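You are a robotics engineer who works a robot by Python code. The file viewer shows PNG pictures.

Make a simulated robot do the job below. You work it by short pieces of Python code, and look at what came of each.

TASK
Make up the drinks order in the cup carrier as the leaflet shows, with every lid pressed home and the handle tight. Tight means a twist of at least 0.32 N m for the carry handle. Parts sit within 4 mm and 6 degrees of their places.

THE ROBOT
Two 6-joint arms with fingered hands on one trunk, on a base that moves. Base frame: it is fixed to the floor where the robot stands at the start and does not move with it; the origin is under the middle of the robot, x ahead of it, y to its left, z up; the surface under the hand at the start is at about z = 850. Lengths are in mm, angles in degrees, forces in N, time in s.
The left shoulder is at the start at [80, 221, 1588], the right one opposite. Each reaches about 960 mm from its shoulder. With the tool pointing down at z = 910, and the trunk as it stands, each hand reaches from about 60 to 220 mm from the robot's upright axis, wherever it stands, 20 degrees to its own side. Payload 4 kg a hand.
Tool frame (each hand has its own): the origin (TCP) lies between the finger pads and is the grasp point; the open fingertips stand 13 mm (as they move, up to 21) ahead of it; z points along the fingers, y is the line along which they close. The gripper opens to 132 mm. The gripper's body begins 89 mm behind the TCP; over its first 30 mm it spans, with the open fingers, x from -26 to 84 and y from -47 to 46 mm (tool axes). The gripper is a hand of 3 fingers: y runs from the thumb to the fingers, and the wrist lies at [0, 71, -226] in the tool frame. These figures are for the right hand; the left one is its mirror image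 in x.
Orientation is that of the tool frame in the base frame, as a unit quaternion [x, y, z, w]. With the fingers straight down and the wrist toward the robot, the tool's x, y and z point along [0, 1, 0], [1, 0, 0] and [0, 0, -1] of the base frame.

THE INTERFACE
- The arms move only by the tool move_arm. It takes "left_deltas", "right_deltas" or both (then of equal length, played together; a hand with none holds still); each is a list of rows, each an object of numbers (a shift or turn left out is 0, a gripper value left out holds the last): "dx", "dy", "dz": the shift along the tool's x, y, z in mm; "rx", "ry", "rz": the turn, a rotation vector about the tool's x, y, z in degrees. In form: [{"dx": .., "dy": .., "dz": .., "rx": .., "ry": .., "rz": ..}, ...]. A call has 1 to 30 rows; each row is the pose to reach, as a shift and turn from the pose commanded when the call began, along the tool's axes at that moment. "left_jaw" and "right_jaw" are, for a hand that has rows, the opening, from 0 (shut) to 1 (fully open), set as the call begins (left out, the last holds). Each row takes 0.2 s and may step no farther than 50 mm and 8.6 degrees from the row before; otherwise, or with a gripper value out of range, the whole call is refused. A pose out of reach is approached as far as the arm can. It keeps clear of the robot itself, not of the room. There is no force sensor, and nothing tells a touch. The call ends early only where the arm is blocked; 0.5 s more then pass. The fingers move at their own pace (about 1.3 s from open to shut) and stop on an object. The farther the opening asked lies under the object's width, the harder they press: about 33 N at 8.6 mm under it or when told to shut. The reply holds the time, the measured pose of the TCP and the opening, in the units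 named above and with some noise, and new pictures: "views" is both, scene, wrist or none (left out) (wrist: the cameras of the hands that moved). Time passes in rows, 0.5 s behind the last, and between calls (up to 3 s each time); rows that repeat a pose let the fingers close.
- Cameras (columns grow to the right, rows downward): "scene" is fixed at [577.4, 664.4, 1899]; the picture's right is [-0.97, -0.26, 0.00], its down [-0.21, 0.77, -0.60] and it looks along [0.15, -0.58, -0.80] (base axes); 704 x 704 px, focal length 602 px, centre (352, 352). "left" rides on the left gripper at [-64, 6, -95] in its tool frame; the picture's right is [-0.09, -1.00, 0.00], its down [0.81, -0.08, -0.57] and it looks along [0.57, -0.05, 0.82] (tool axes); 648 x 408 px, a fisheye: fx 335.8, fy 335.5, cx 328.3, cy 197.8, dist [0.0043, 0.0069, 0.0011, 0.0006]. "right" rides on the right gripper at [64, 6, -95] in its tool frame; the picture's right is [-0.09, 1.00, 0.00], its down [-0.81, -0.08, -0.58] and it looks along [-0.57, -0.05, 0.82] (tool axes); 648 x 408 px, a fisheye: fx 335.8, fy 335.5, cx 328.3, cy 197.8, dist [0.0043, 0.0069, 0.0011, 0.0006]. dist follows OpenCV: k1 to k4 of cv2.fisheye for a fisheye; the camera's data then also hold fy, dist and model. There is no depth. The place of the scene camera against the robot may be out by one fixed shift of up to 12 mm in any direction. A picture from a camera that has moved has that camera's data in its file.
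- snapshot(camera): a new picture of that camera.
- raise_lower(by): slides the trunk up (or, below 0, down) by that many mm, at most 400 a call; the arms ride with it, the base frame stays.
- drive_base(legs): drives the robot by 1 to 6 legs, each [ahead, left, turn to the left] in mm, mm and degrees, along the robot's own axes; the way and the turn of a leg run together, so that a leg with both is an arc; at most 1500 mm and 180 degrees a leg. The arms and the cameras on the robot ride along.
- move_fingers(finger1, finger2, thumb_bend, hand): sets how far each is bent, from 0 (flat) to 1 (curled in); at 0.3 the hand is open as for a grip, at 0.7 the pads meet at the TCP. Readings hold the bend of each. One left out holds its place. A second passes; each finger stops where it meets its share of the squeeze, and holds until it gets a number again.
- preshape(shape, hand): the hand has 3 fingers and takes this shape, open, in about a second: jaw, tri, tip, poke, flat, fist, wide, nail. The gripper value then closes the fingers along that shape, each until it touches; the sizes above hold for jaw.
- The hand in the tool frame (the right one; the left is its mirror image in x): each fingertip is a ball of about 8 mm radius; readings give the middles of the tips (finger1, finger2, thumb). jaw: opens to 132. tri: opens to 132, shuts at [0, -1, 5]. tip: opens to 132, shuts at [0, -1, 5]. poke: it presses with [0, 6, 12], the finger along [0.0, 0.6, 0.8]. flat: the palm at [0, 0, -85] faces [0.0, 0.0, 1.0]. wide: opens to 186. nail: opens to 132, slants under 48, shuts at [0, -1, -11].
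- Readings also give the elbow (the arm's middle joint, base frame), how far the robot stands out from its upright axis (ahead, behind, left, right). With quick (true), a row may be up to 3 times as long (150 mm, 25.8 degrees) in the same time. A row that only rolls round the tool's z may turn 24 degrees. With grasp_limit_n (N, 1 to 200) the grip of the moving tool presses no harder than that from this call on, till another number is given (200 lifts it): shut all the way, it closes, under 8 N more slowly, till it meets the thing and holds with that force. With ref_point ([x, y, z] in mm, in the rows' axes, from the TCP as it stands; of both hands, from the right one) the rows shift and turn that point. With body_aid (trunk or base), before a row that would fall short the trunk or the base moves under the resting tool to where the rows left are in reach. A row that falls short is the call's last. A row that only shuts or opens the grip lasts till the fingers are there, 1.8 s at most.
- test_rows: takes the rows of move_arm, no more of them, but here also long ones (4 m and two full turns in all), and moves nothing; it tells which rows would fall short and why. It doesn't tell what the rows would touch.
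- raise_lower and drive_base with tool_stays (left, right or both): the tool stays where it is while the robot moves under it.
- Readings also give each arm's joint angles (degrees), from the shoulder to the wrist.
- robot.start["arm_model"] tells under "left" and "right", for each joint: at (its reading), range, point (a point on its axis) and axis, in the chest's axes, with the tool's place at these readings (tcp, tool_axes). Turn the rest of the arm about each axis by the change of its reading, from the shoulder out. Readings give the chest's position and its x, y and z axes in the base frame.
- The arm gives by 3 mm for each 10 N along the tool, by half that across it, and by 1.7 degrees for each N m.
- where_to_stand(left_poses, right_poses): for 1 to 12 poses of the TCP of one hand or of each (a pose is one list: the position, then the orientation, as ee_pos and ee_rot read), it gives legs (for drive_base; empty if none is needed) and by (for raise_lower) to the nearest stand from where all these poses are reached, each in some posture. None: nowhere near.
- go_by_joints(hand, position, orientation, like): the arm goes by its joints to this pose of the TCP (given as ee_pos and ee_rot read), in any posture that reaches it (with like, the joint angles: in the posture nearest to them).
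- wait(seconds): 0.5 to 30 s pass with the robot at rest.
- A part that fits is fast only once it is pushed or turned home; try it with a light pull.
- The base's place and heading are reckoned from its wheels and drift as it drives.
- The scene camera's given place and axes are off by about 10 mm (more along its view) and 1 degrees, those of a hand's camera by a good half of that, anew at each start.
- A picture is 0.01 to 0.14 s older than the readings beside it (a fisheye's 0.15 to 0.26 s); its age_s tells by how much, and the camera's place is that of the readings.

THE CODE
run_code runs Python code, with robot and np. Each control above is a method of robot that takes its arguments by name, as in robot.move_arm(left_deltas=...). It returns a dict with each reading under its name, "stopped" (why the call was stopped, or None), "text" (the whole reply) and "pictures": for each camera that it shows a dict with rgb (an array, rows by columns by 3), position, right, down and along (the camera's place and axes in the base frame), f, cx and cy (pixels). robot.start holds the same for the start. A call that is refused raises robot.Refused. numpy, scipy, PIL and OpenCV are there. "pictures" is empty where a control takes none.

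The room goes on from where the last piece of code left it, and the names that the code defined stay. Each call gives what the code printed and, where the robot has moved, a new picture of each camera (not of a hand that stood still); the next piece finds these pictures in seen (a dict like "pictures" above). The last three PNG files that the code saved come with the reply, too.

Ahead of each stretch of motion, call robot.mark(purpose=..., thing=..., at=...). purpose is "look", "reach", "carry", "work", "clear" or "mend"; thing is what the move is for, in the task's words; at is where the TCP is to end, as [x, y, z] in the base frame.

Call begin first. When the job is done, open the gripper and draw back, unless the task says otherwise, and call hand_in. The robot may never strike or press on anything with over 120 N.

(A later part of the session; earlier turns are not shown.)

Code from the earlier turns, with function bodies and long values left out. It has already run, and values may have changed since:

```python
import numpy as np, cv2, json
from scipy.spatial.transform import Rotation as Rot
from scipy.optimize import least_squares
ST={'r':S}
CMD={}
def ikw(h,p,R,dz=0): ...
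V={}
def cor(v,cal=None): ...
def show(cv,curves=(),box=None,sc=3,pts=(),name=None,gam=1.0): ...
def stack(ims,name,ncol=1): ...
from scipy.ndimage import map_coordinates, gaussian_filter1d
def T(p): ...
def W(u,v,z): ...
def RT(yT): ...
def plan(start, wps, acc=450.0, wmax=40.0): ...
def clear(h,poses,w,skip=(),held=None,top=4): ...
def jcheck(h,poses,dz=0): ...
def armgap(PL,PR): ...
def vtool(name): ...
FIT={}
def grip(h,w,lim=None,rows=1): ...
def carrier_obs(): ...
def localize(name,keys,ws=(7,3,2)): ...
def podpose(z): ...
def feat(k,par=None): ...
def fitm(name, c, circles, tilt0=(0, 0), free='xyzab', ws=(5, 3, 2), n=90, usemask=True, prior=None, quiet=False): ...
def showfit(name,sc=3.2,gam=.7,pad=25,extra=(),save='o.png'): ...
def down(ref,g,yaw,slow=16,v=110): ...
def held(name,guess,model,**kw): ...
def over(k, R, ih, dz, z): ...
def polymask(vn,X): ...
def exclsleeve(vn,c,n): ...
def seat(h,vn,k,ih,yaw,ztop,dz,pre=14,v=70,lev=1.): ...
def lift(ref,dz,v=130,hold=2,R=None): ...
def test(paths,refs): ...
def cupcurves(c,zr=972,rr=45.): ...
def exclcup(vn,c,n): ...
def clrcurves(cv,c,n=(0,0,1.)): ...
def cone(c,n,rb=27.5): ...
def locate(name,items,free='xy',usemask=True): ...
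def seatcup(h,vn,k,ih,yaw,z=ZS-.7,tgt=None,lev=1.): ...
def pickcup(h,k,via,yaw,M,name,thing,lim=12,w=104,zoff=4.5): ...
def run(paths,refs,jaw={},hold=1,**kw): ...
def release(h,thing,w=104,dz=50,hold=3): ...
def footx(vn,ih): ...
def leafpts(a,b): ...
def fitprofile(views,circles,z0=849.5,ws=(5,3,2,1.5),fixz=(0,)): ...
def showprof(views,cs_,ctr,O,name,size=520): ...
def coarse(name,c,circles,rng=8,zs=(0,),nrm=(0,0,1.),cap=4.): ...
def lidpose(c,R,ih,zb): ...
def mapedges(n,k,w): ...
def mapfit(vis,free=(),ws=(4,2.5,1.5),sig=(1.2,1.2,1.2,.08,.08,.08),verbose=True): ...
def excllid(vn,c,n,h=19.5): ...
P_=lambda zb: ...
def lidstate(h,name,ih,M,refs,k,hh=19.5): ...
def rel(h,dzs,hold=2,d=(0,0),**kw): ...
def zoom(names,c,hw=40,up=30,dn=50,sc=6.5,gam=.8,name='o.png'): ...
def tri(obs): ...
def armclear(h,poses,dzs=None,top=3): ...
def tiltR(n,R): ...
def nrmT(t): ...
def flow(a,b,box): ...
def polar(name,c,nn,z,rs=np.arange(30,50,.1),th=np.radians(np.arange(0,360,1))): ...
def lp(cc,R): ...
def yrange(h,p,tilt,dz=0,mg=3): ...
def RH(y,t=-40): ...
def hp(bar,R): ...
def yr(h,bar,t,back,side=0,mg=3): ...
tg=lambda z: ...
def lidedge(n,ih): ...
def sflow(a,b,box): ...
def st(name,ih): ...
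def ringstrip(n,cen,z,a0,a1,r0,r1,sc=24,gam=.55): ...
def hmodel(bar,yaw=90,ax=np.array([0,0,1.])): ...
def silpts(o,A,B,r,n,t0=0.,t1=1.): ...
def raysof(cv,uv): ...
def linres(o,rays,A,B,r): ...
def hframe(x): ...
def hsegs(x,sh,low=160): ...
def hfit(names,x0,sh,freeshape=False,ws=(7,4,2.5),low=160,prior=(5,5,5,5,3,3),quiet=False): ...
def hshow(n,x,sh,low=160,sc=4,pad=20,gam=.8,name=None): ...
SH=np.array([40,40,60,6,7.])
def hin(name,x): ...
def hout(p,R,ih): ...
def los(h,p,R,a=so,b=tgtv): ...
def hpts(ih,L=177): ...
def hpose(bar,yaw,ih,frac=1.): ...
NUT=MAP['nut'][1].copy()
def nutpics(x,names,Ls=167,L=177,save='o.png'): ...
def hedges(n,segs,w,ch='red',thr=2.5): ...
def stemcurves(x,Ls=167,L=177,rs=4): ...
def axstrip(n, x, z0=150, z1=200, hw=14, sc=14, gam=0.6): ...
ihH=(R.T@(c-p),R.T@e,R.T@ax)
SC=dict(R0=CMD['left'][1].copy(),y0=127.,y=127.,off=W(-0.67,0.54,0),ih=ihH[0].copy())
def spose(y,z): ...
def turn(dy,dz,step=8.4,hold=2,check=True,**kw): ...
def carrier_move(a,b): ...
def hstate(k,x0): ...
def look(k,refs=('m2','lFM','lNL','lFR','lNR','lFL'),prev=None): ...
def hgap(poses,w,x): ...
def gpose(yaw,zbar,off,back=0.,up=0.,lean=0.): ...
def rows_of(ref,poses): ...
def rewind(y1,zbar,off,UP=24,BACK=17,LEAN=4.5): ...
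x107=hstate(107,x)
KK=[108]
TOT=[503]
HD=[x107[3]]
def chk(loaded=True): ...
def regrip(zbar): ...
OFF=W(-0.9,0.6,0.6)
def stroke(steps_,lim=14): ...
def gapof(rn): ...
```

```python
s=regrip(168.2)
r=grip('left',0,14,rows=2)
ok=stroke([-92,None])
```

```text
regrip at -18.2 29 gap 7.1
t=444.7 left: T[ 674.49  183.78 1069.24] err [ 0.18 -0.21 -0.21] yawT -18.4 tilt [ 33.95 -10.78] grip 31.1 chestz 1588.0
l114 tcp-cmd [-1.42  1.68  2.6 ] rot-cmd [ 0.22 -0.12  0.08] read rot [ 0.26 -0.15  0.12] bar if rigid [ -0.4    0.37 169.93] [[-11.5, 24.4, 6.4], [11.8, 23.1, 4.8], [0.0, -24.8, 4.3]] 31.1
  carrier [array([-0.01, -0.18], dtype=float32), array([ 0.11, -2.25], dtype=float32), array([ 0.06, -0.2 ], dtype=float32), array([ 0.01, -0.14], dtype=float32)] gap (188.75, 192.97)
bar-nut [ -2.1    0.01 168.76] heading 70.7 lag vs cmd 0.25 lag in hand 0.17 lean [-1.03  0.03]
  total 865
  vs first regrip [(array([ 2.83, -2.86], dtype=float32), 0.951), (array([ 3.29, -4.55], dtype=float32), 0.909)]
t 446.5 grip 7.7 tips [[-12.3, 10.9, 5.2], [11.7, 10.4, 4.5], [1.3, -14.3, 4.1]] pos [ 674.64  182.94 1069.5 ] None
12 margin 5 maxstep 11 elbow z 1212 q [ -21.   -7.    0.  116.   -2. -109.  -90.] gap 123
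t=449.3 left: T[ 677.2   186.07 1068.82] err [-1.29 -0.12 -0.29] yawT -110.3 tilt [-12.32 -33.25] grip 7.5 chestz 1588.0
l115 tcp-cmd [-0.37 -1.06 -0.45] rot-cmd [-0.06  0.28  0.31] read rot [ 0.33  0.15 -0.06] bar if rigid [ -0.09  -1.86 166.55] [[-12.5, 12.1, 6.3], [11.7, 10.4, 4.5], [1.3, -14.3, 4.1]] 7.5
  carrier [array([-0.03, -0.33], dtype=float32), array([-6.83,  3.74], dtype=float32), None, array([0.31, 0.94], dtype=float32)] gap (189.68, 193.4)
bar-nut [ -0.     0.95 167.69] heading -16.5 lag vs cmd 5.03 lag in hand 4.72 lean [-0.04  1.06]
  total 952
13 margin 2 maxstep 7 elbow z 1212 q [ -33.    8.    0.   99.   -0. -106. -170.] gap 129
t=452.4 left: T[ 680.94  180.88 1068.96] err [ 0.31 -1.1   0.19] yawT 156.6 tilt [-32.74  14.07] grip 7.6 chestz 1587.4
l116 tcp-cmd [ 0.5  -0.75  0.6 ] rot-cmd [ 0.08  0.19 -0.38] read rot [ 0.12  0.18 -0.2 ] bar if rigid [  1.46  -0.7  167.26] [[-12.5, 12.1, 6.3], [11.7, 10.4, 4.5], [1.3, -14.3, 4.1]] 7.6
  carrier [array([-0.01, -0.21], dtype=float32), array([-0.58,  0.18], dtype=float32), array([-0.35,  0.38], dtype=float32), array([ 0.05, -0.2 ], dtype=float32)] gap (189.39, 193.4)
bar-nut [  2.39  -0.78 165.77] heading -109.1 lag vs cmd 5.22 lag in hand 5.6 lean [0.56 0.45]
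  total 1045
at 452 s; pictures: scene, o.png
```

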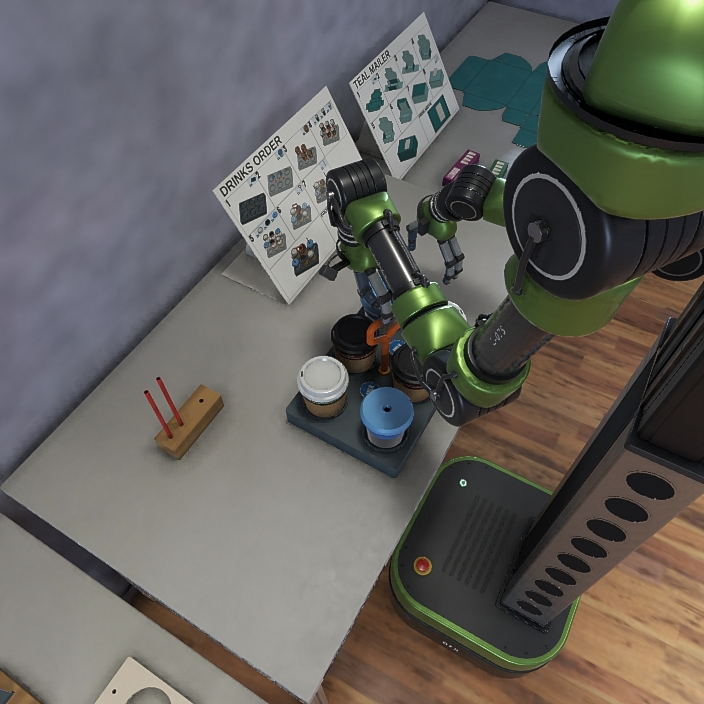

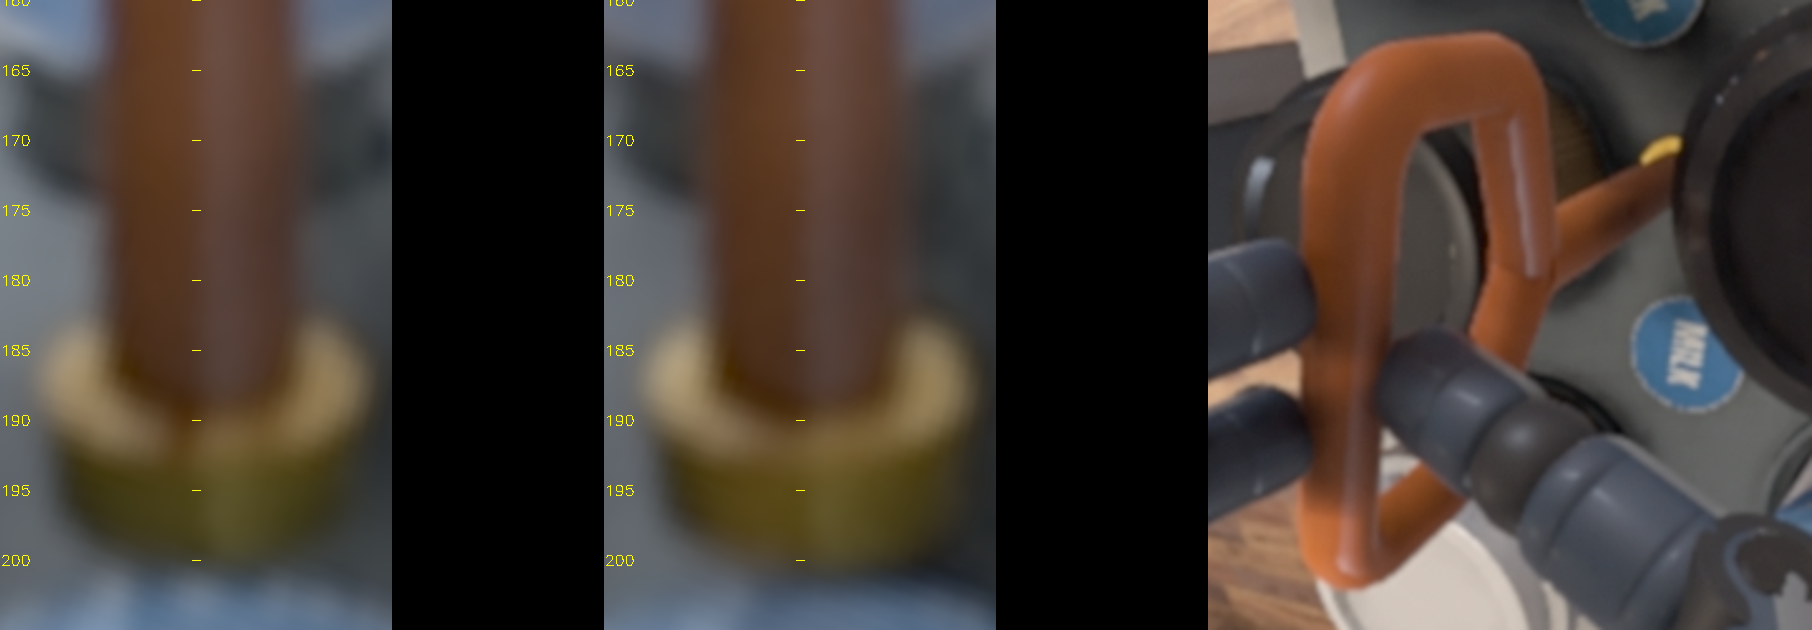

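```python
print(carrier_move('s110','s216'))
s=regrip(167.6)
r=grip('left',0,14,rows=2)
ok=stroke([-48,-45])
```

```text
[(array([-0.01, -0.21], dtype=float32), 0.994), (array([-0.58,  0.18], dtype=float32), 0.751), (array([-0.35,  0.38], dtype=float32), 0.884), (array([ 0.05, -0.2 ], dtype=float32), 0.987), (array([-0.01, -0.01], dtype=float32), 1.0)]
regrip at -18.8 29 gap 7.2
t=458.6 left: T[ 673.74  184.4  1068.85] err [-0.58  0.39  0.01] yawT -19.0 tilt [ 33.78 -11.12] grip 31.8 chestz 1587.5
l117 tcp-cmd [-1.71  2.04  2.95] rot-cmd [ 0.21 -0.1   0.13] read rot [ 0.12 -0.05  0.09] bar if rigid [ -0.7    0.74 169.67] [[-12.7, 23.2, 5.0], [12.9, 23.7, 4.9], [-0.6, -25.0, 3.8]] 31.8
  carrier [array([-0.01, -0.23], dtype=float32), array([-1.06, -0.52], dtype=float32), array([ 0.  , -0.24], dtype=float32), array([ 0.02, -0.24], dtype=float32)] gap (192.47, 193.19)
bar-nut [ -2.2    0.09 168.36] heading 70.4 lag vs cmd 0.53 lag in hand 0.4 lean [-1.09  0.04]
  total 1045
  vs first regrip [(array([ 1.92, -3.67], dtype=float32), 0.933), (array([ 3.34, -5.29], dtype=float32), 0.898)]
t 460.5 grip 8.8 tips [[-11.6, 10.6, 4.3], [11.9, 10.9, 4.8], [0.4, -13.6, 3.2]] pos [ 672.7   183.98 1069.8 ] None
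7 margin 5 maxstep 11 elbow z 1216 q [ -27.  -16.    0.  124.   -1. -110.  -41.] gap 123
t=462.4 left: T[ 674.97  186.67 1068.91] err [-1.12  0.7   0.25] yawT -66.3 tilt [ 14.18 -32.39] grip 8.9 chestz 1586.7
l118 tcp-cmd [-1.91  0.64  1.59] rot-cmd [-0.33  0.2   1.26] read rot [0.09 0.36 0.34] bar if rigid [ -1.32  -0.62 168.16] [[-12.0, 14.1, 5.9], [12.2, 7.4, 3.7], [0.8, -14.5, 3.8]] 8.9
  carrier [array([-0.01, -0.27], dtype=float32), array([-2.53,  1.11], dtype=float32), array([-0.39,  0.91], dtype=float32), array([-0.12, -0.29], dtype=float32)] gap (192.47, 193.54)
bar-nut [  0.05   0.67 168.31] heading 36.8 lag vs cmd 14.9 lag in hand 13.63 lean [ 0.89 -0.35]
  total 1079
LAG 13.631780171672773
at 462 s; pictures: scene, left, o.png
```

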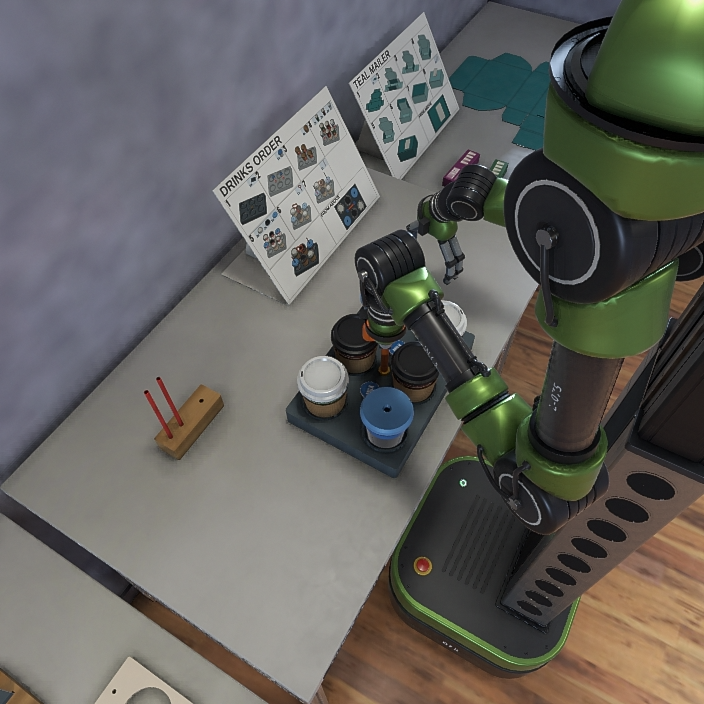

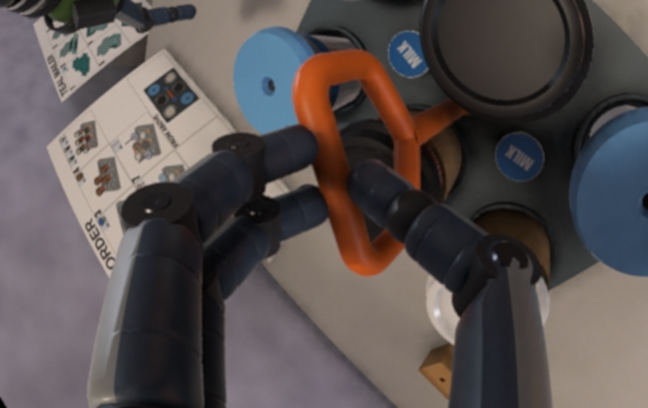

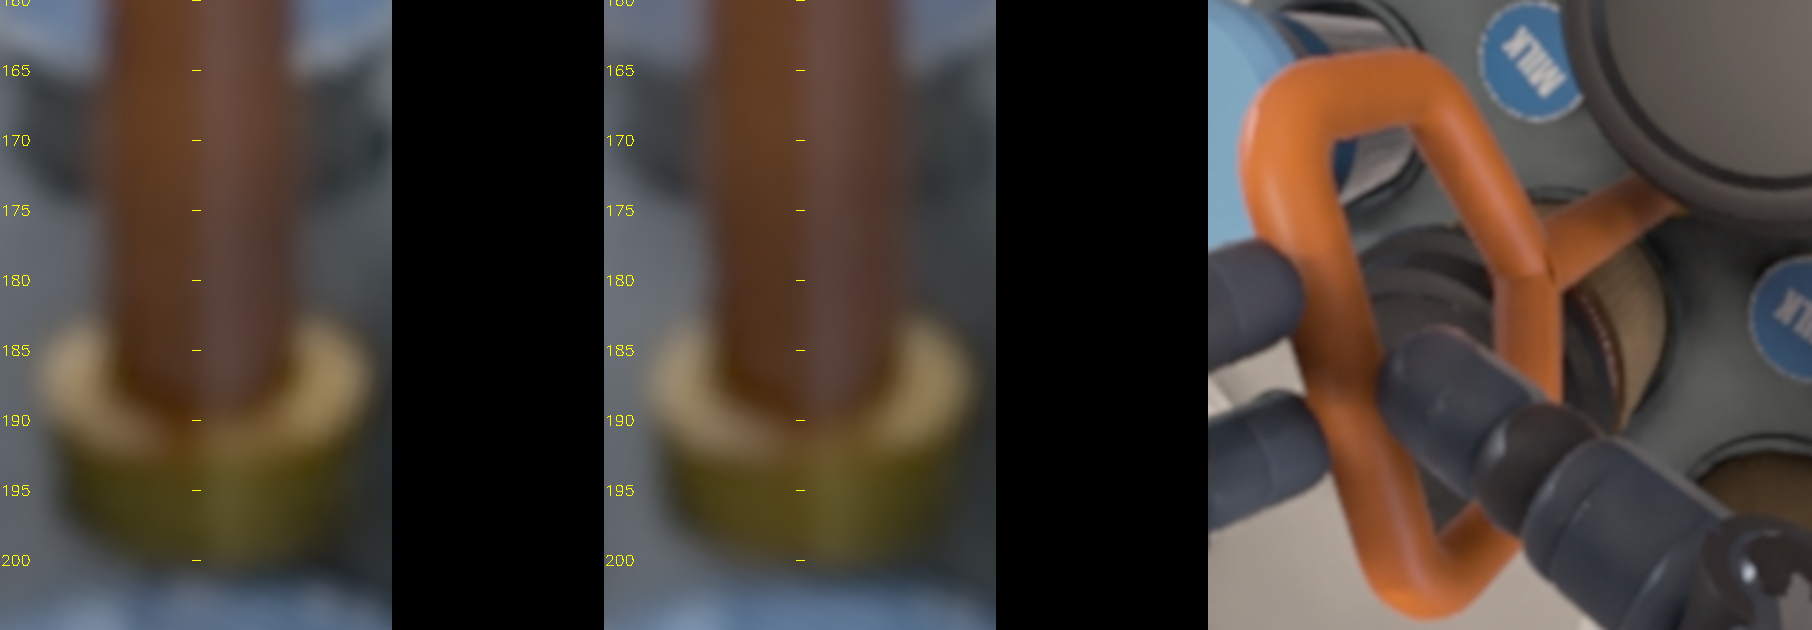

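```python
for k in ('lFL','lNL','lFR','lNR','lFM','m2','m1','nut'): pass
r=grip('left',0,33,rows=2)
r=turn(-12,0,step=4,hold=5)
xs,lag=chk()
```

```text
t 463.0 grip 8.6 tips [[-12.1, 12.9, 6.9], [12.2, 7.4, 3.7], [-0.1, -13.1, 2.7]] pos [ 673.78  186.54 1070.1 ] None
4 margin 5 maxstep 5 elbow z 1214 q [ -24.  -13.    0.  122.   -1. -110.  -56.] gap 140
t=464.9 left: T[ 675.26  186.53 1069.21] err [-1.46  0.32  0.54] yawT -77.9 tilt [  7.26 -35.  ] grip 8.7 chestz 1586.7
l119 tcp-cmd [-1.95  1.18  1.64] rot-cmd [-0.29  0.25  0.61] read rot [-0.21  0.26  0.8 ] bar if rigid [ -1.5    0.02 168.21] [[-12.3, 14.0, 6.4], [12.2, 7.4, 3.7], [-0.1, -13.1, 2.7]] 8.7
  carrier [array([-0.03, -0.31], dtype=float32), array([-4.67,  3.  ], dtype=float32), None, array([-0.21, -0.22], dtype=float32)] gap (190.89, 194.05)
bar-nut [  2.62  -2.39 161.77] heading 30.0 lag vs cmd 20.14 lag in hand 19.53 lean [ 3.02 -2.65]
  total 1086
at 465 s; pictures: scene, left, o.png
```

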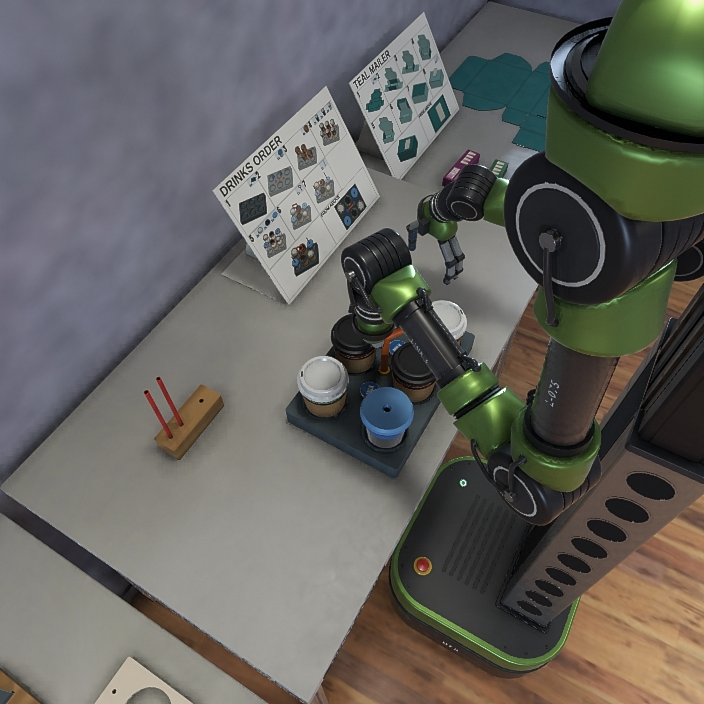

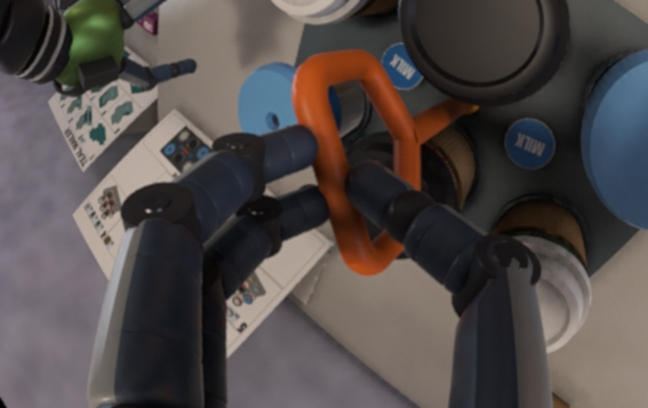

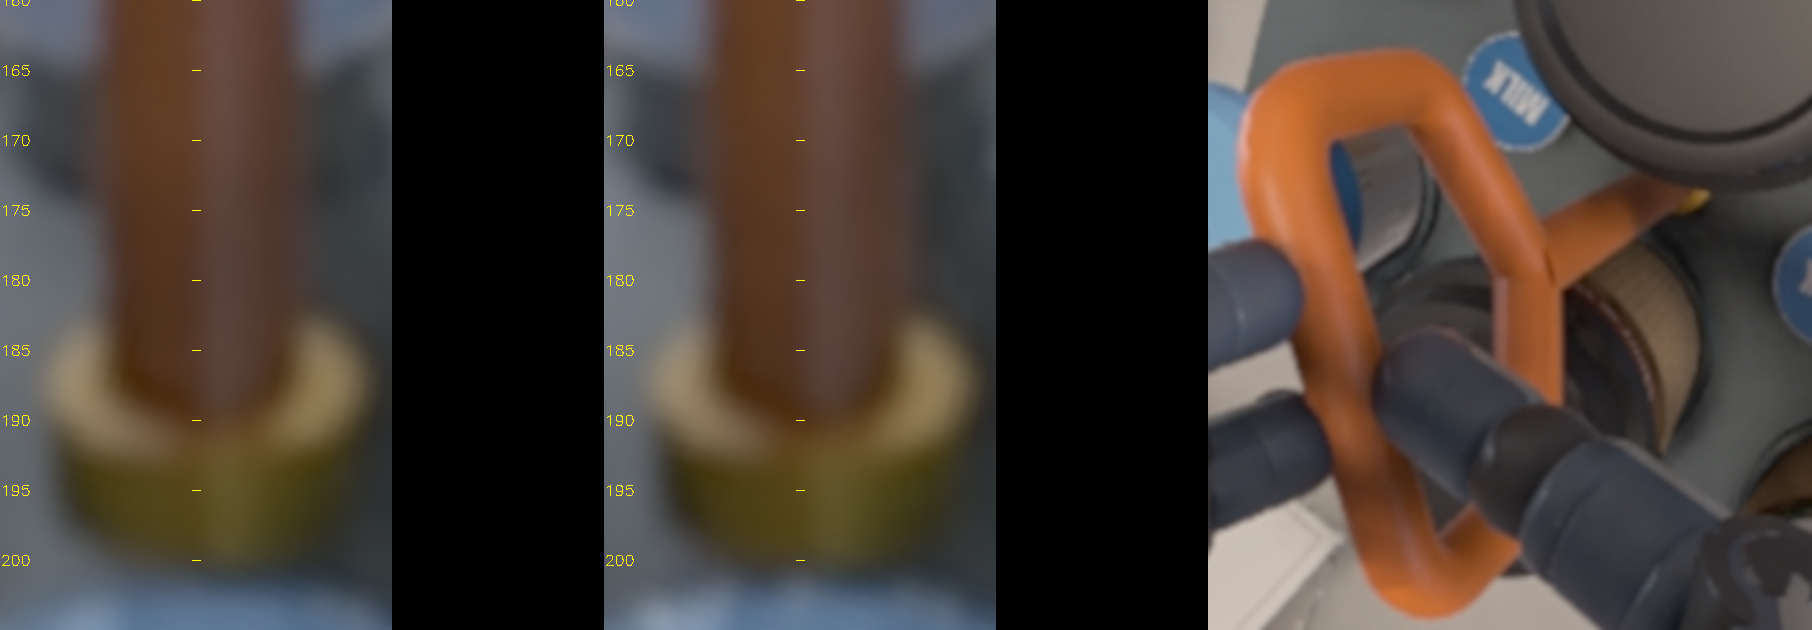

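```python
def hfix(k,lags=(10,15,20,25,30,35)):
    x0=hout(*vtool('l%d'%k),ihH); best=None
    for l in lags:
        x=np.r_[NUT+[0,0,167],x0[3]+l,0,0]; xs,_=hfit(['l%d'%k],x,SH,ws=(7,4,2.5),prior=(1,1,.7,6,.4,.4),quiet=True); n=sum(len(o[2]) for o in FIT['O'])
        if best is None or n>best[0]: best=(n,xs)
    xs=best[1]; print(k,'n',best[0],'heading',round(xs[3],1),'lag',round((xs[3]-x0[3]+180)%360-180,1),T(xs[:3]-NUT)); return xs
hfix(118); hfix(119)
r=turn(-14,0,step=4,hold=5)
k=KK[0]; KK[0]+=1; look(k,prev='r%d'%(k+99)); xs=hfix(k)
```

```text
118 n 116 heading 52.2 lag 29.0 [ -2.92   3.23 169.81]
119 n 119 heading 39.8 lag 29.3 [ -2.32   4.12 169.99]
5 margin 5 maxstep 4 elbow z 1211 q [ -22.  -10.    0.  120.   -2. -110.  -72.] gap 140
t=467.5 left: T[ 673.85  187.97 1071.77] err [-3.67  1.66  3.1 ] yawT -92.7 tilt [ -1.95 -35.73] grip 9.6 chestz 1587.3
l120 tcp-cmd [-3.95  1.89  3.93] rot-cmd [-0.3   0.29 -0.07] read rot [-0.28  0.22 -0.06] bar if rigid [ -3.64   0.88 170.5 ] [[-11.7, 12.1, 5.4], [11.7, 8.1, 3.7], [0.2, -15.4, 3.4]] 9.6
  carrier [array([-0.05, -0.32], dtype=float32), array([-6.84,  4.03], dtype=float32), None, array([-0.05,  0.3 ], dtype=float32)] gap (190.75, 193.69)
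120 n 124 heading 35.4 lag 39.6 [ -1.84   4.02 169.9 ]
at 468 s; pictures: scene, left, o.png
```

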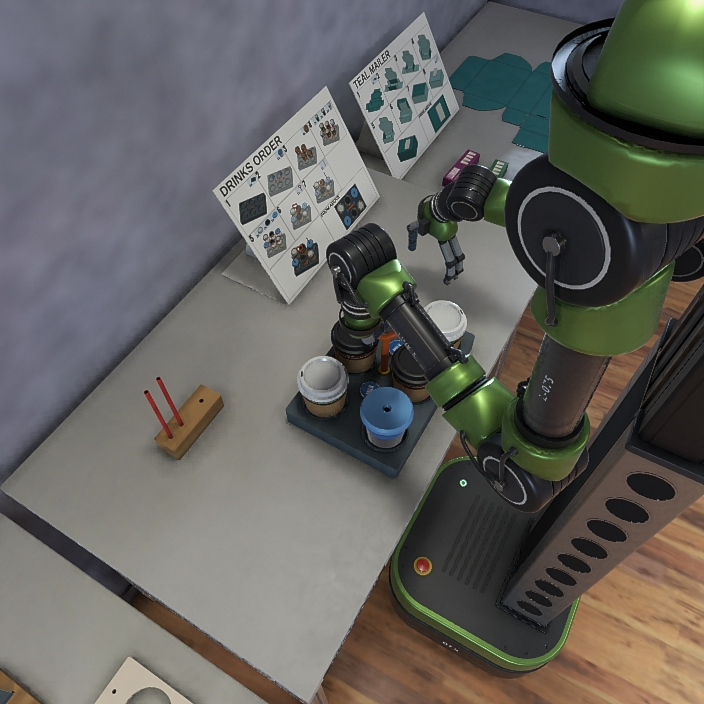

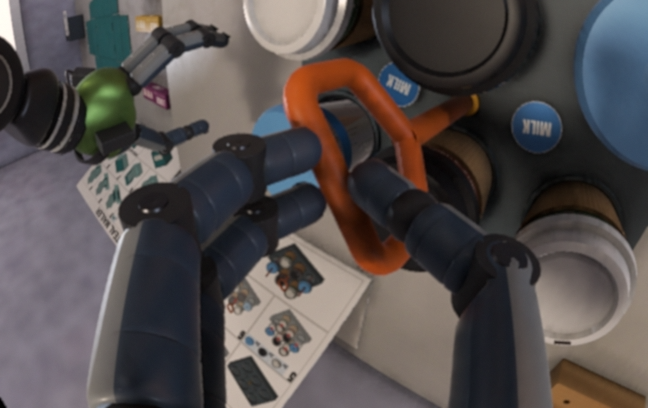

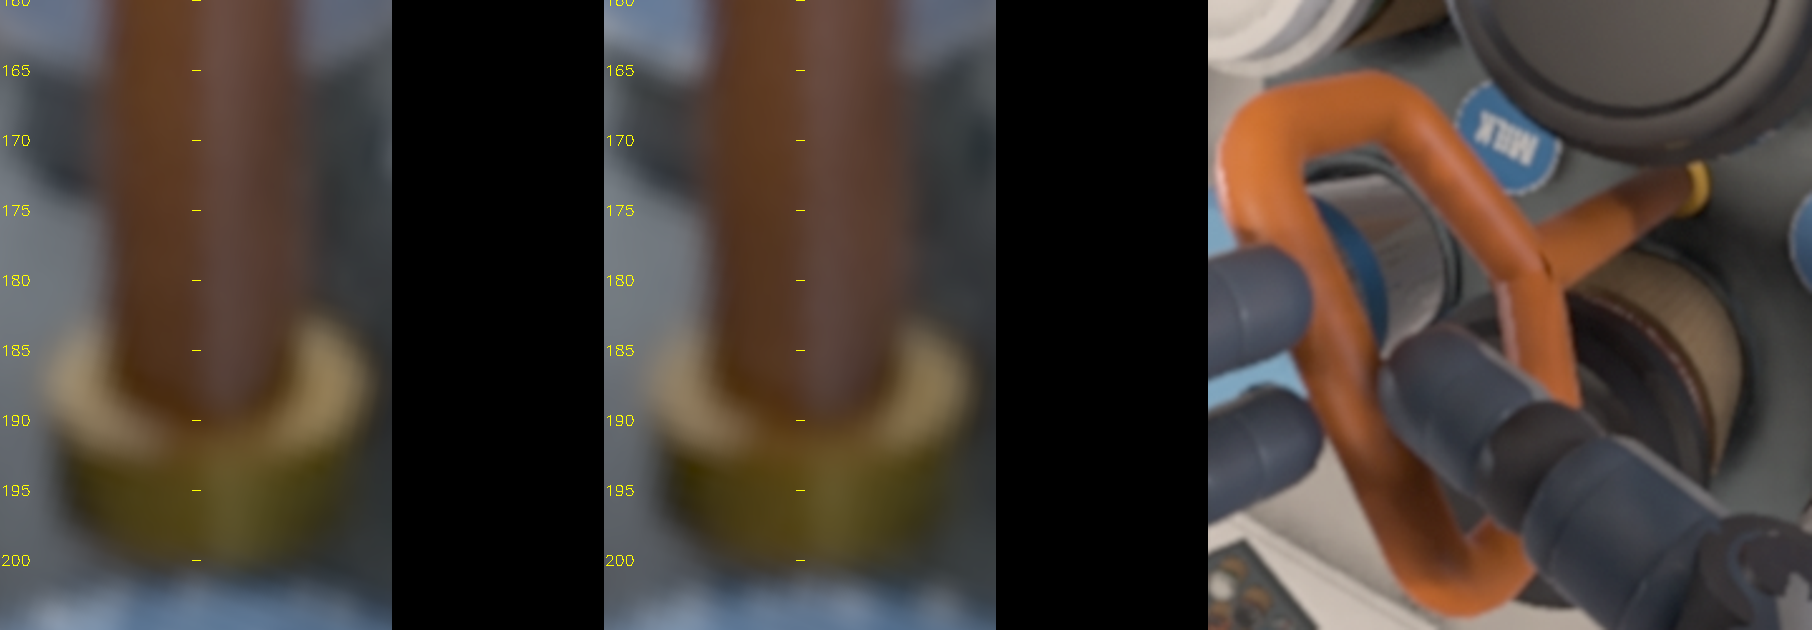

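```python
print(ST['r']['left_joint angles'])
for t in (0,-5,-10,-15):
    for y in (230,215,200,185,35,20):
        R=RH(y,t); p=NUT+[0,0,167-21]-R@np.array([0,3.4,4.5])
        print(t,y,[(q.round().astype(int).tolist(),round(m)) for q,m in ikw('left',p,R) if m>0])
```

```text
[-22.3, -11.2, 0.0, 121.0, -1.3, -110.5, -71.6]
0 230 [([-47, -5, 0, 112, 138, 107, 84], 8), ([-47, -5, 0, 112, -42, -107, -96], 8)]
0 215 [([-47, -7, 0, 114, 140, 98, 73], 17), ([-47, -7, 0, 114, -40, -98, -107], 17)]
0 200 [([-47, -10, 0, 117, 144, 88, 61], 20), ([-47, -10, 0, 117, -36, -88, -119], 27)]
0 185 [([-45, -12, 0, 119, 150, 79, 48], 14), ([-45, -12, 0, 119, -30, -79, -132], 28)]
0 35 []
0 20 []
-5 230 [([-44, -5, 0, 113, 143, 107, 82], 8), ([-44, -5, 0, 113, -37, -107, -98], 8)]
-5 215 [([-44, -7, 0, 114, 146, 98, 70], 17), ([-44, -7, 0, 114, -34, -98, -110], 17)]
-5 200 [([-43, -8, 0, 116, 150, 90, 58], 14), ([-43, -8, 0, 116, -30, -90, -122], 25)]
-5 185 [([-42, -10, 0, 118, 155, 83, 44], 9), ([-42, -10, 0, 118, -25, -83, -136], 29)]
-5 35 []
-5 20 []
-10 230 [([-41, -5, 0, 113, 149, 106, 81], 9), ([-41, -5, 0, 113, -31, -106, -99], 9)]
-10 215 [([-40, -6, 0, 114, 151, 99, 68], 13), ([-40, -6, 0, 114, -29, -99, -112], 16)]
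-10 200 [([-40, -7, 0, 115, 155, 92, 55], 9), ([-40, -7, 0, 115, -25, -92, -125], 23)]
-10 185 [([-39, -8, 0, 116, 160, 86, 41], 4), ([-39, -8, 0, 116, -20, -86, -139], 29)]
-10 35 []
-10 20 []
-15 230 [([-37, -5, 0, 113, 154, 105, 79], 10), ([-37, -5, 0, 113, -26, -105, -101], 10)]
-15 215 [([-37, -5, 0, 113, 156, 99, 66], 8), ([-37, -5, 0, 113, -24, -99, -114], 16)]
-15 200 [([-37, -5, 0, 114, 159, 94, 52], 5), ([-37, -5, 0, 114, -21, -94, -128], 21)]
-15 185 [([-37, -5, 0, 114, 164, 89, 39], 0), ([-37, -5, 0, 114, -16, -89, -141], 26)]
-15 35 []
-15 20 []
at 468 s; pictures: none, as the robot has not moved
```

```python
c0=CMD['left']; HDN=35.5; xn=np.r_[NUT+[0,0,167],HDN,0,0]
IHW=np.array([0,3.4,4.5]); OFFW=W(-0.9,0.5,0.6)
def wpose(yaw,up=0,zc=146):
    R=RT(yaw); return NUT+[0,0,zc+up]-R@IHW-OFFW,R
gW=wpose(HDN+180)
P=[c0]+plan(c0,[(c0[0]+c0[1]@[0,0,-14]+[0,0,8],c0[1],45,8),(*wpose(HDN+180,26),70,10),(*gW,60)],acc=250,wmax=36)
ws=np.clip(10+(np.arange(len(P))+.5)*.2*100,0,122)
print(len(P),jcheck('left',P),test({'left':P},{'left':c0}),clear('left',P,122),armgap(P,[CMD['right']]))
print([float(hgap([(p+OFFW,R)]*2,w,xn)[1]) for (p,R),w in zip(P,ws)])
print([float(hgap([(p+OFFW,R)]*2,max(10,w-25),xn)[1]) for (p,R),w in zip(P[:7],ws)])
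```

```text
16 margin 2 maxstep 5 elbow z 1211 q [ -47.   -7.    0.  114.  -40.  -98. -107.] ok {'cFM': 43, 'cNM': 46, 'cFL': 47, 'cNL': 55} 102
[-2.5, 9.0, 16.2, 22.8, 26.8, 30.7, 28.9, 26.5, 24.3, 22.0, 18.1, 15.5, 14.2, 12.9, 10.7, 9.1]
[-6.1, -1.6, 6.3, 14.1, 20.6, 23.0, 20.5]
at 468 s; pictures: scene
```

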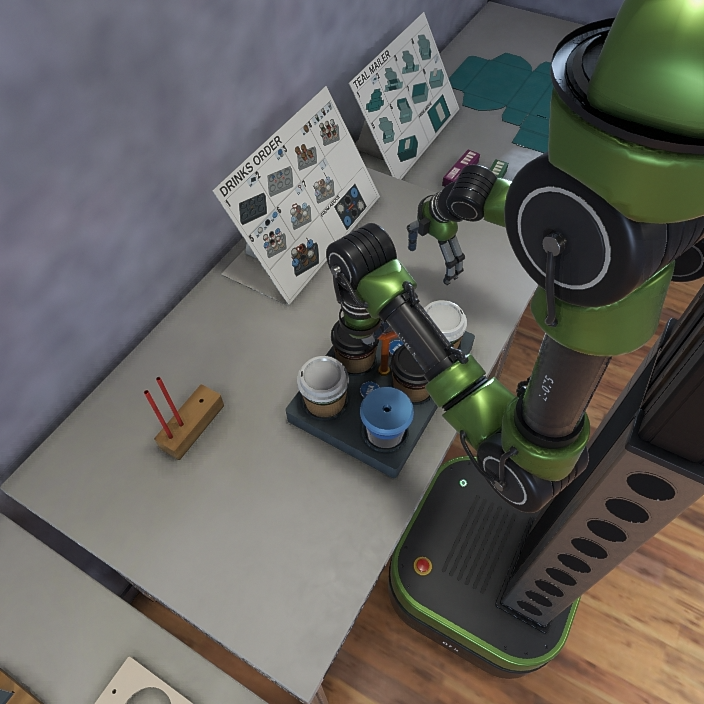

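```python
robot.mark(purpose='reach',thing='carry handle',at=list(map(float,gW[0])))
r=run({'left':[c0]+P},{'left':c0},jaw={'left':118},hold=4)
k=KK[0]; KK[0]+=1; look(k,prev='r%d'%(k+99))
ln,sn='l%d'%k,'s%d'%(k+100)
xs,_=hfit([ln],xn,SH,ws=(7,4,2.5),prior=(2,2,.7,6,.5,.5)); print(hin(ln,xs))
xs2,_=hfit([ln,sn],xs,SH,ws=(4,2.5),prior=(2,2,.7,6,.5,.5),quiet=True); print(T(xs2[:3]-NUT),xs2[3:],hin(ln,xs2))
stack([hshow(ln,xs2,SH,sc=3,pad=40),hshow(sn,xs2,SH,sc=8)],'p.png',2)
```

```text
t=472.5 left: T[ 680.5   183.61 1047.98] err [ 0.27 -1.63 -0.47] yawT -144.2 tilt [-0.09  0.2 ] grip 118.5 chestz 1586.2
l121 tcp-cmd [-0.65 -0.52  0.79] rot-cmd [ 0.2  -0.04  0.15] read rot [0.15 0.07 0.28] bar if rigid [  2.28   1.   145.67] [[-11.5, 66.8, 5.9], [11.0, 67.3, 4.5], [0.2, -67.6, 4.2]] 118.5
  carrier [array([-0.09, -0.31], dtype=float32), None, array([ 0.11, -0.5 ], dtype=float32), array([-0.09, -0.28], dtype=float32)] gap (190.47, 193.76)
bar [ 675.79  187.56 1068.32] yaw 35.24 lean [-0.03  1.68] shape [40. 40. 60.  6.  7.] [('l121', 0, 40, 0.41), ('l121', 0, 40, 0.31), ('l121', 1, 8, -0.17), ('l121', 1, 6, 1.03), ('l121', 2, 9, -3.84), ('l121', 3, 17, 0.68), ('l121', 3, 17, 0.42), ('l121', 4, 17, 1.78), ('l121', 4, 17, 0.71), ('l121', 5, 12, 0.67), ('l121', 5, 13, 1.38)]
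(array([ -4.56,   1.37, -19.07]), array([ 0.01, -1.  ,  0.02]), array([-0.03, -0.02, -1.  ]))
[ -0.63   5.12 171.06] [35.01 -2.16  0.66] (array([ -5.57,   0.48, -20.35]), array([ 0.01, -1.  ,  0.03]), array([-0.03, -0.03, -1.  ]))
at 473 s; pictures: scene, left, o.png
```

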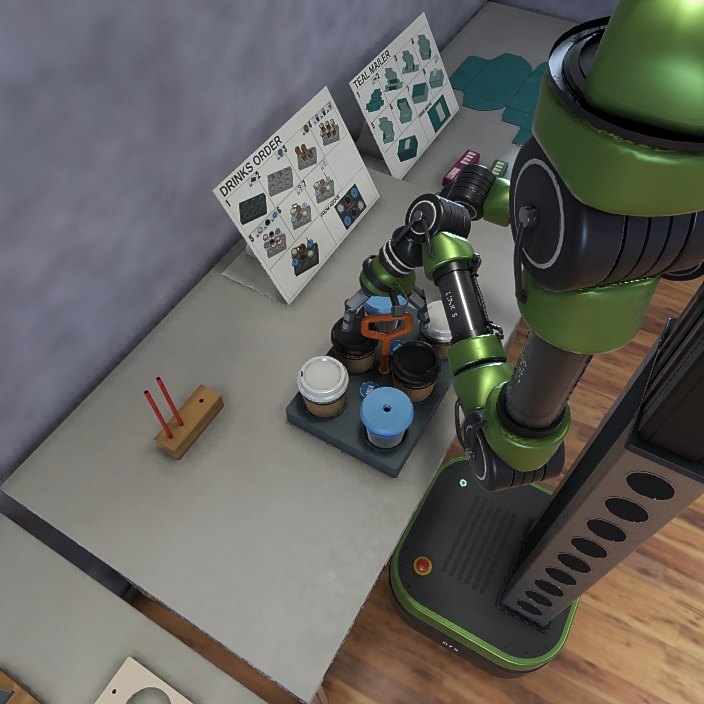

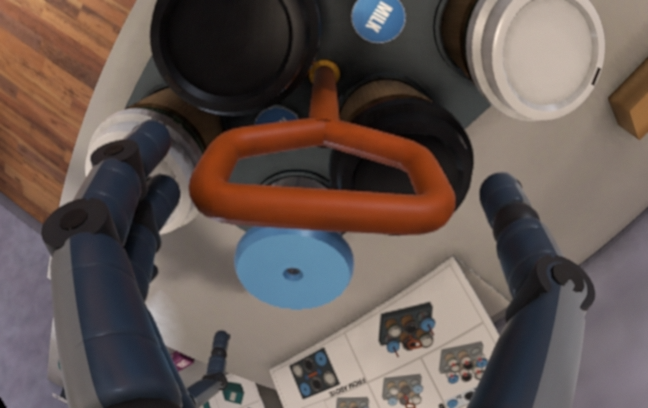

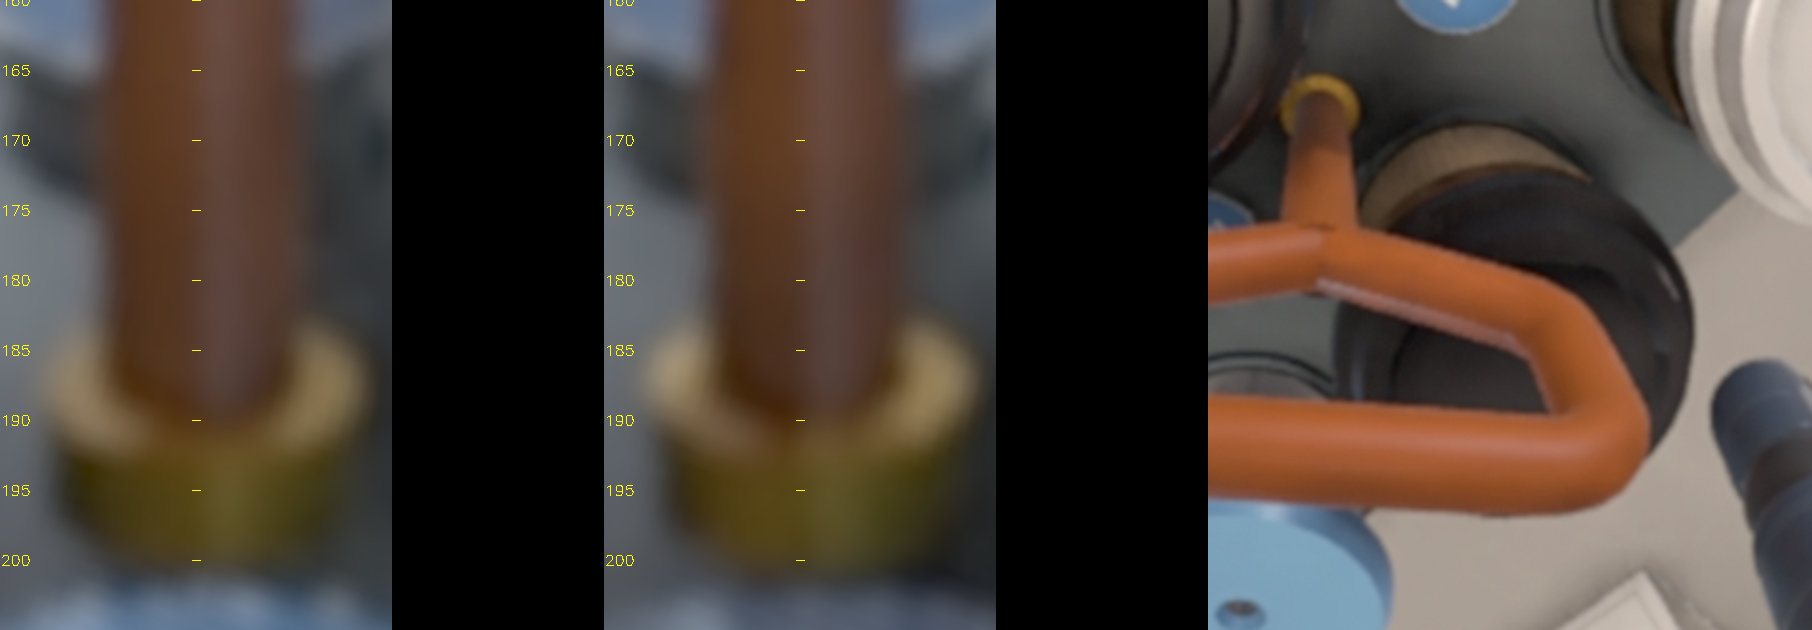

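```python
def hfit2(names,x0,ws=(7,4,2.5),lean=False):
    x=np.array(x0,float); b=np.zeros(len(names))
    for w in ws:
        O=[o for n in names for o in hedges(n,hsegs(x,SH),w if V[n]['cam']!='scene' else min(w,2.5))]
        def mk(y): return np.r_[y[:2],x0[2],y[2],(y[3:5] if lean else [0,0])]
        def f(y):
            sg=hsegs(mk(y),SH); return np.r_[np.concatenate([linres(o,ry,*sg[i][:3])*k-y[5+names.index(n)] for n,i,uv,ry,o,k in O])/.4,y[3:5]/2]
        s=least_squares(f,np.r_[x[:2],x[3:6],b],loss='soft_l1',f_scale=1.5); x=mk(s.x); b=s.x[5:]
    FIT['O']=O; print(names,'bar-nut',T(x[:3]-NUT),'heading',round(x[3],2),'lean',np.degrees(T(hframe(x)[2])[:2]),'edge bias',b,'rms',round(float(np.sqrt(np.mean(f(s.x)**2))*.4),2)); return x
for names,lean in (([ln],False),([ln],True),([sn],False),([ln,sn],False),([ln,sn],True)):
    x_=hfit2(names,xn,lean=lean); print('   ',hin(ln,x_)[0])
x_=hfit2([ln],xn)
stack([hshow(ln,x_,SH,sc=3,pad=30),hshow(sn,x_,SH,sc=8)],'p.png',2)
```

```text
['l121'] bar-nut [ -0.75   0.99 167.  ] heading 35.97 lean [0. 0.] edge bias [1.09] rms 0.58
    [ -2.27   2.99 -16.31]
['l121'] bar-nut [ -0.97   1.02 167.  ] heading 36.06 lean [-0.39  0.35] edge bias [1.14] rms 0.36
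    [ -2.42   3.15 -16.31]
['s221'] bar-nut [  0.14   1.3  167.  ] heading 36.14 lean [0. 0.] edge bias [0.17] rms 0.2
    [ -2.     2.1  -16.31]
['l121', 's221'] bar-nut [ -0.68   1.03 167.  ] heading 35.91 lean [0. 0.] edge bias [1.09 0.19] rms 0.54
    [ -2.26   2.92 -16.31]
['l121', 's221'] bar-nut [ -0.83   1.12 167.  ] heading 35.95 lean [-0.33  0.4 ] edge bias [1.14 0.18] rms 0.37
    [ -2.42   2.99 -16.31]
['l121'] bar-nut [ -0.75   0.99 167.  ] heading 35.97 lean [0. 0.] edge bias [1.09] rms 0.58
at 473 s; pictures: none, as the robot has not moved
```

```python
c0=CMD['left']; g=(c0[0]+c0[1]@np.array([-2.3,-0.3,0]),RT(215.9))
robot.mark(purpose='reach',thing='carry handle',at=list(map(float,g[0])))
run({'left':[g]},{'left':c0},hold=1,check=False)
r=grip('left',0,15,rows=4)
def tlook():
    k=KK[0]; KK[0]+=1; look(k,prev='r%d'%(k+99)); ln='l%d'%k
    x=hfit2([ln],np.r_[NUT+[0,0,167],HD[0],0,0]); print('  in hand',hin(ln,x)[:2]); HD[0]=x[3]
    show(cor(V[ln]),[],(60,40,600,300),3.3,gam=.75,name='o.png'); return x
HD[0]=36.; x=tlook()
```

```text
t=473.1 left: T[ 679.03  186.66 1047.8 ] err [-0.11 -0.62 -0.65] yawT -144.4 tilt [-0.07  0.17] grip 118.5 chestz 1586.2
t 475.9 grip 77.8 tips [[-12.0, 35.1, 5.7], [11.7, 52.1, 4.9], [-0.3, -49.8, 4.1]] pos [ 678.79  187.16 1047.8 ] None
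l122 tcp-cmd [-0.58  0.55  0.6 ] rot-cmd [ 0.13  0.04 -0.33] read rot [ 0.25  0.03 -0.12] bar if rigid [  1.25   4.11 145.48] [[-12.0, 35.1, 5.7], [11.7, 52.1, 4.9], [-0.3, -49.8, 4.1]] 77.8
  carrier [array([-0.09, -0.34], dtype=float32), None, array([ 0.1 , -0.46], dtype=float32), array([-0.05, -0.24], dtype=float32)] gap (191.97, 195.98)
['l122'] bar-nut [ -0.93   1.02 167.  ] heading 35.93 lean [0. 0.] edge bias [1.1] rms 0.51
  in hand (array([  0.74,   4.14, -16.51]), array([-0.01, -1.  ,  0.  ]))
at 476 s; pictures: scene, left, o.png
```

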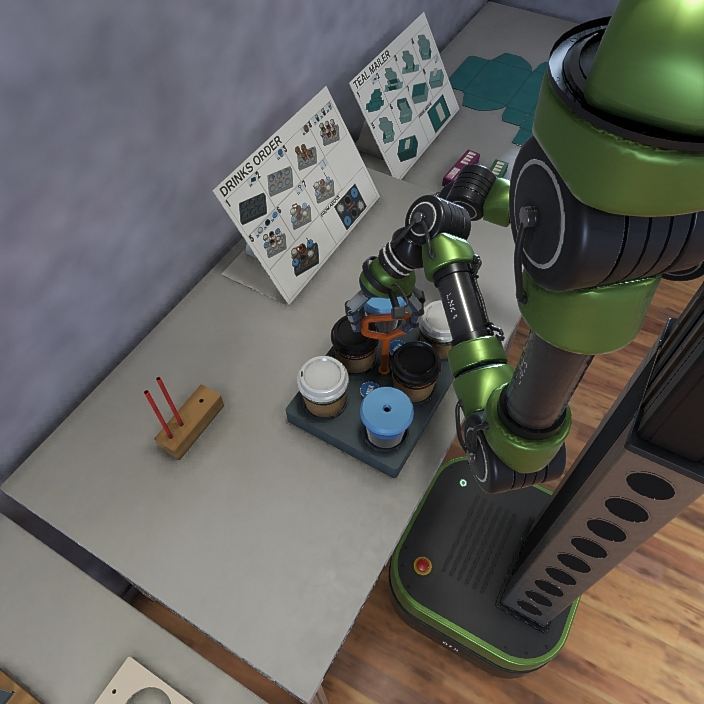

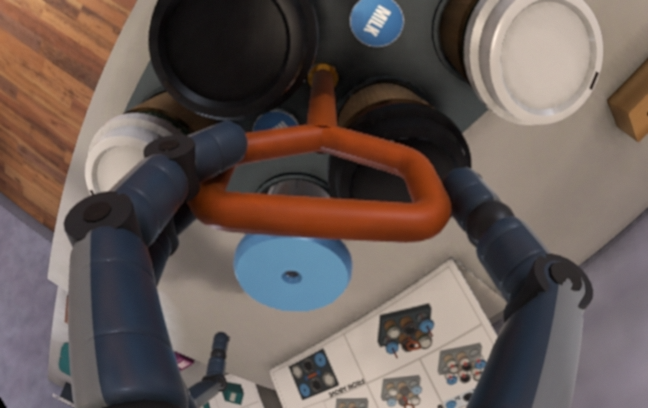

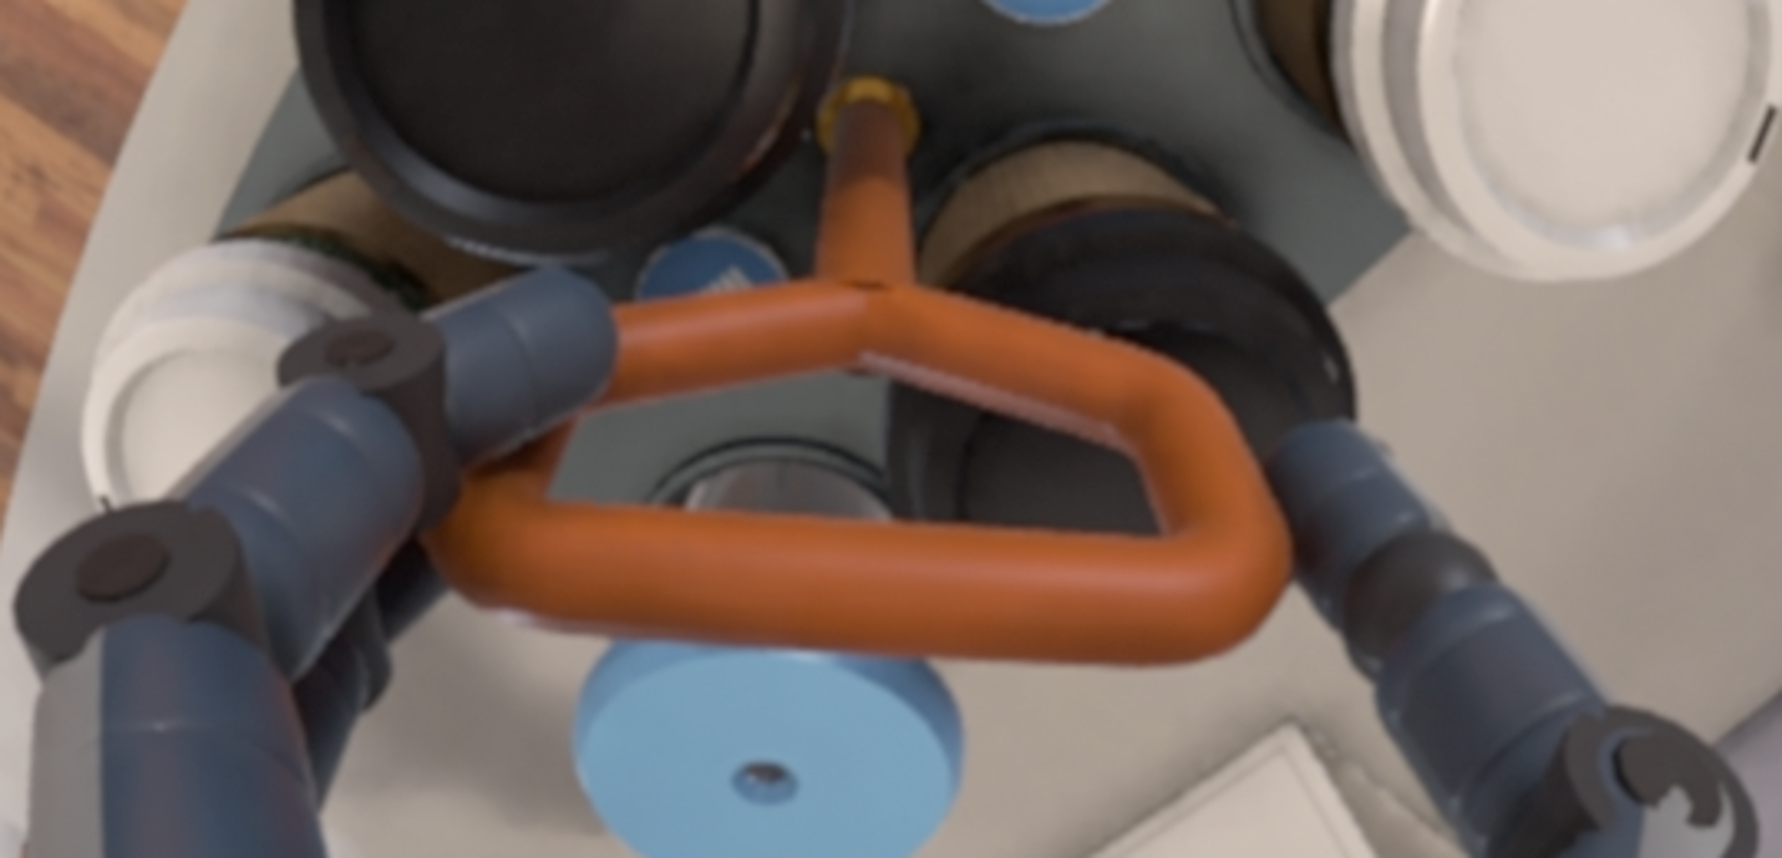

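```python
def wturn(d,hold=5):
    p0,R0=CMD['left']; a=p0+R0@np.array([0.6,3.8,0]); n=max(2,int(np.ceil(abs(d)/2.5))); P=[]
    for t in np.arange(1,n+1)/n:
        Z=Rot.from_euler('z',d*t,degrees=True).as_matrix(); P.append((a+Z@(p0-a),Z@R0))
    robot.mark(purpose='work',thing='carry handle',at=list(map(float,P[-1][0])))
    return run({'left':P},{'left':(p0,R0)},hold=hold)
r=wturn(-9); x=tlook()
```

```text
t=478.4 left: T[ 680.86  186.11 1048.43] err [ 1.33 -0.71 -0.02] yawT -153.0 tilt [ 0.02 -0.15] grip 57.5 chestz 1587.3
l123 tcp-cmd [0.63 0.48 0.3 ] rot-cmd [-0.23  0.01 -0.  ] read rot [-0.05 -0.1  -0.04] bar if rigid [  2.87   3.66 145.18] [[-11.7, -5.1, 0.3], [11.5, 53.5, 5.3], [-0.3, -45.9, 4.1]] 57.5
  carrier [array([-0.07, -0.37], dtype=float32), None, array([ 0.11, -0.45], dtype=float32), array([-0.08, -0.25], dtype=float32)] gap (190.04, 193.83)
['l123'] bar-nut [ -0.71   0.9  167.  ] heading 36.28 lean [0. 0.] edge bias [0.93] rms 0.42
  in hand (array([  0.46,   5.07, -16.79]), array([-0.16, -0.99, -0.  ]))
at 478 s; pictures: scene, left, o.png
```

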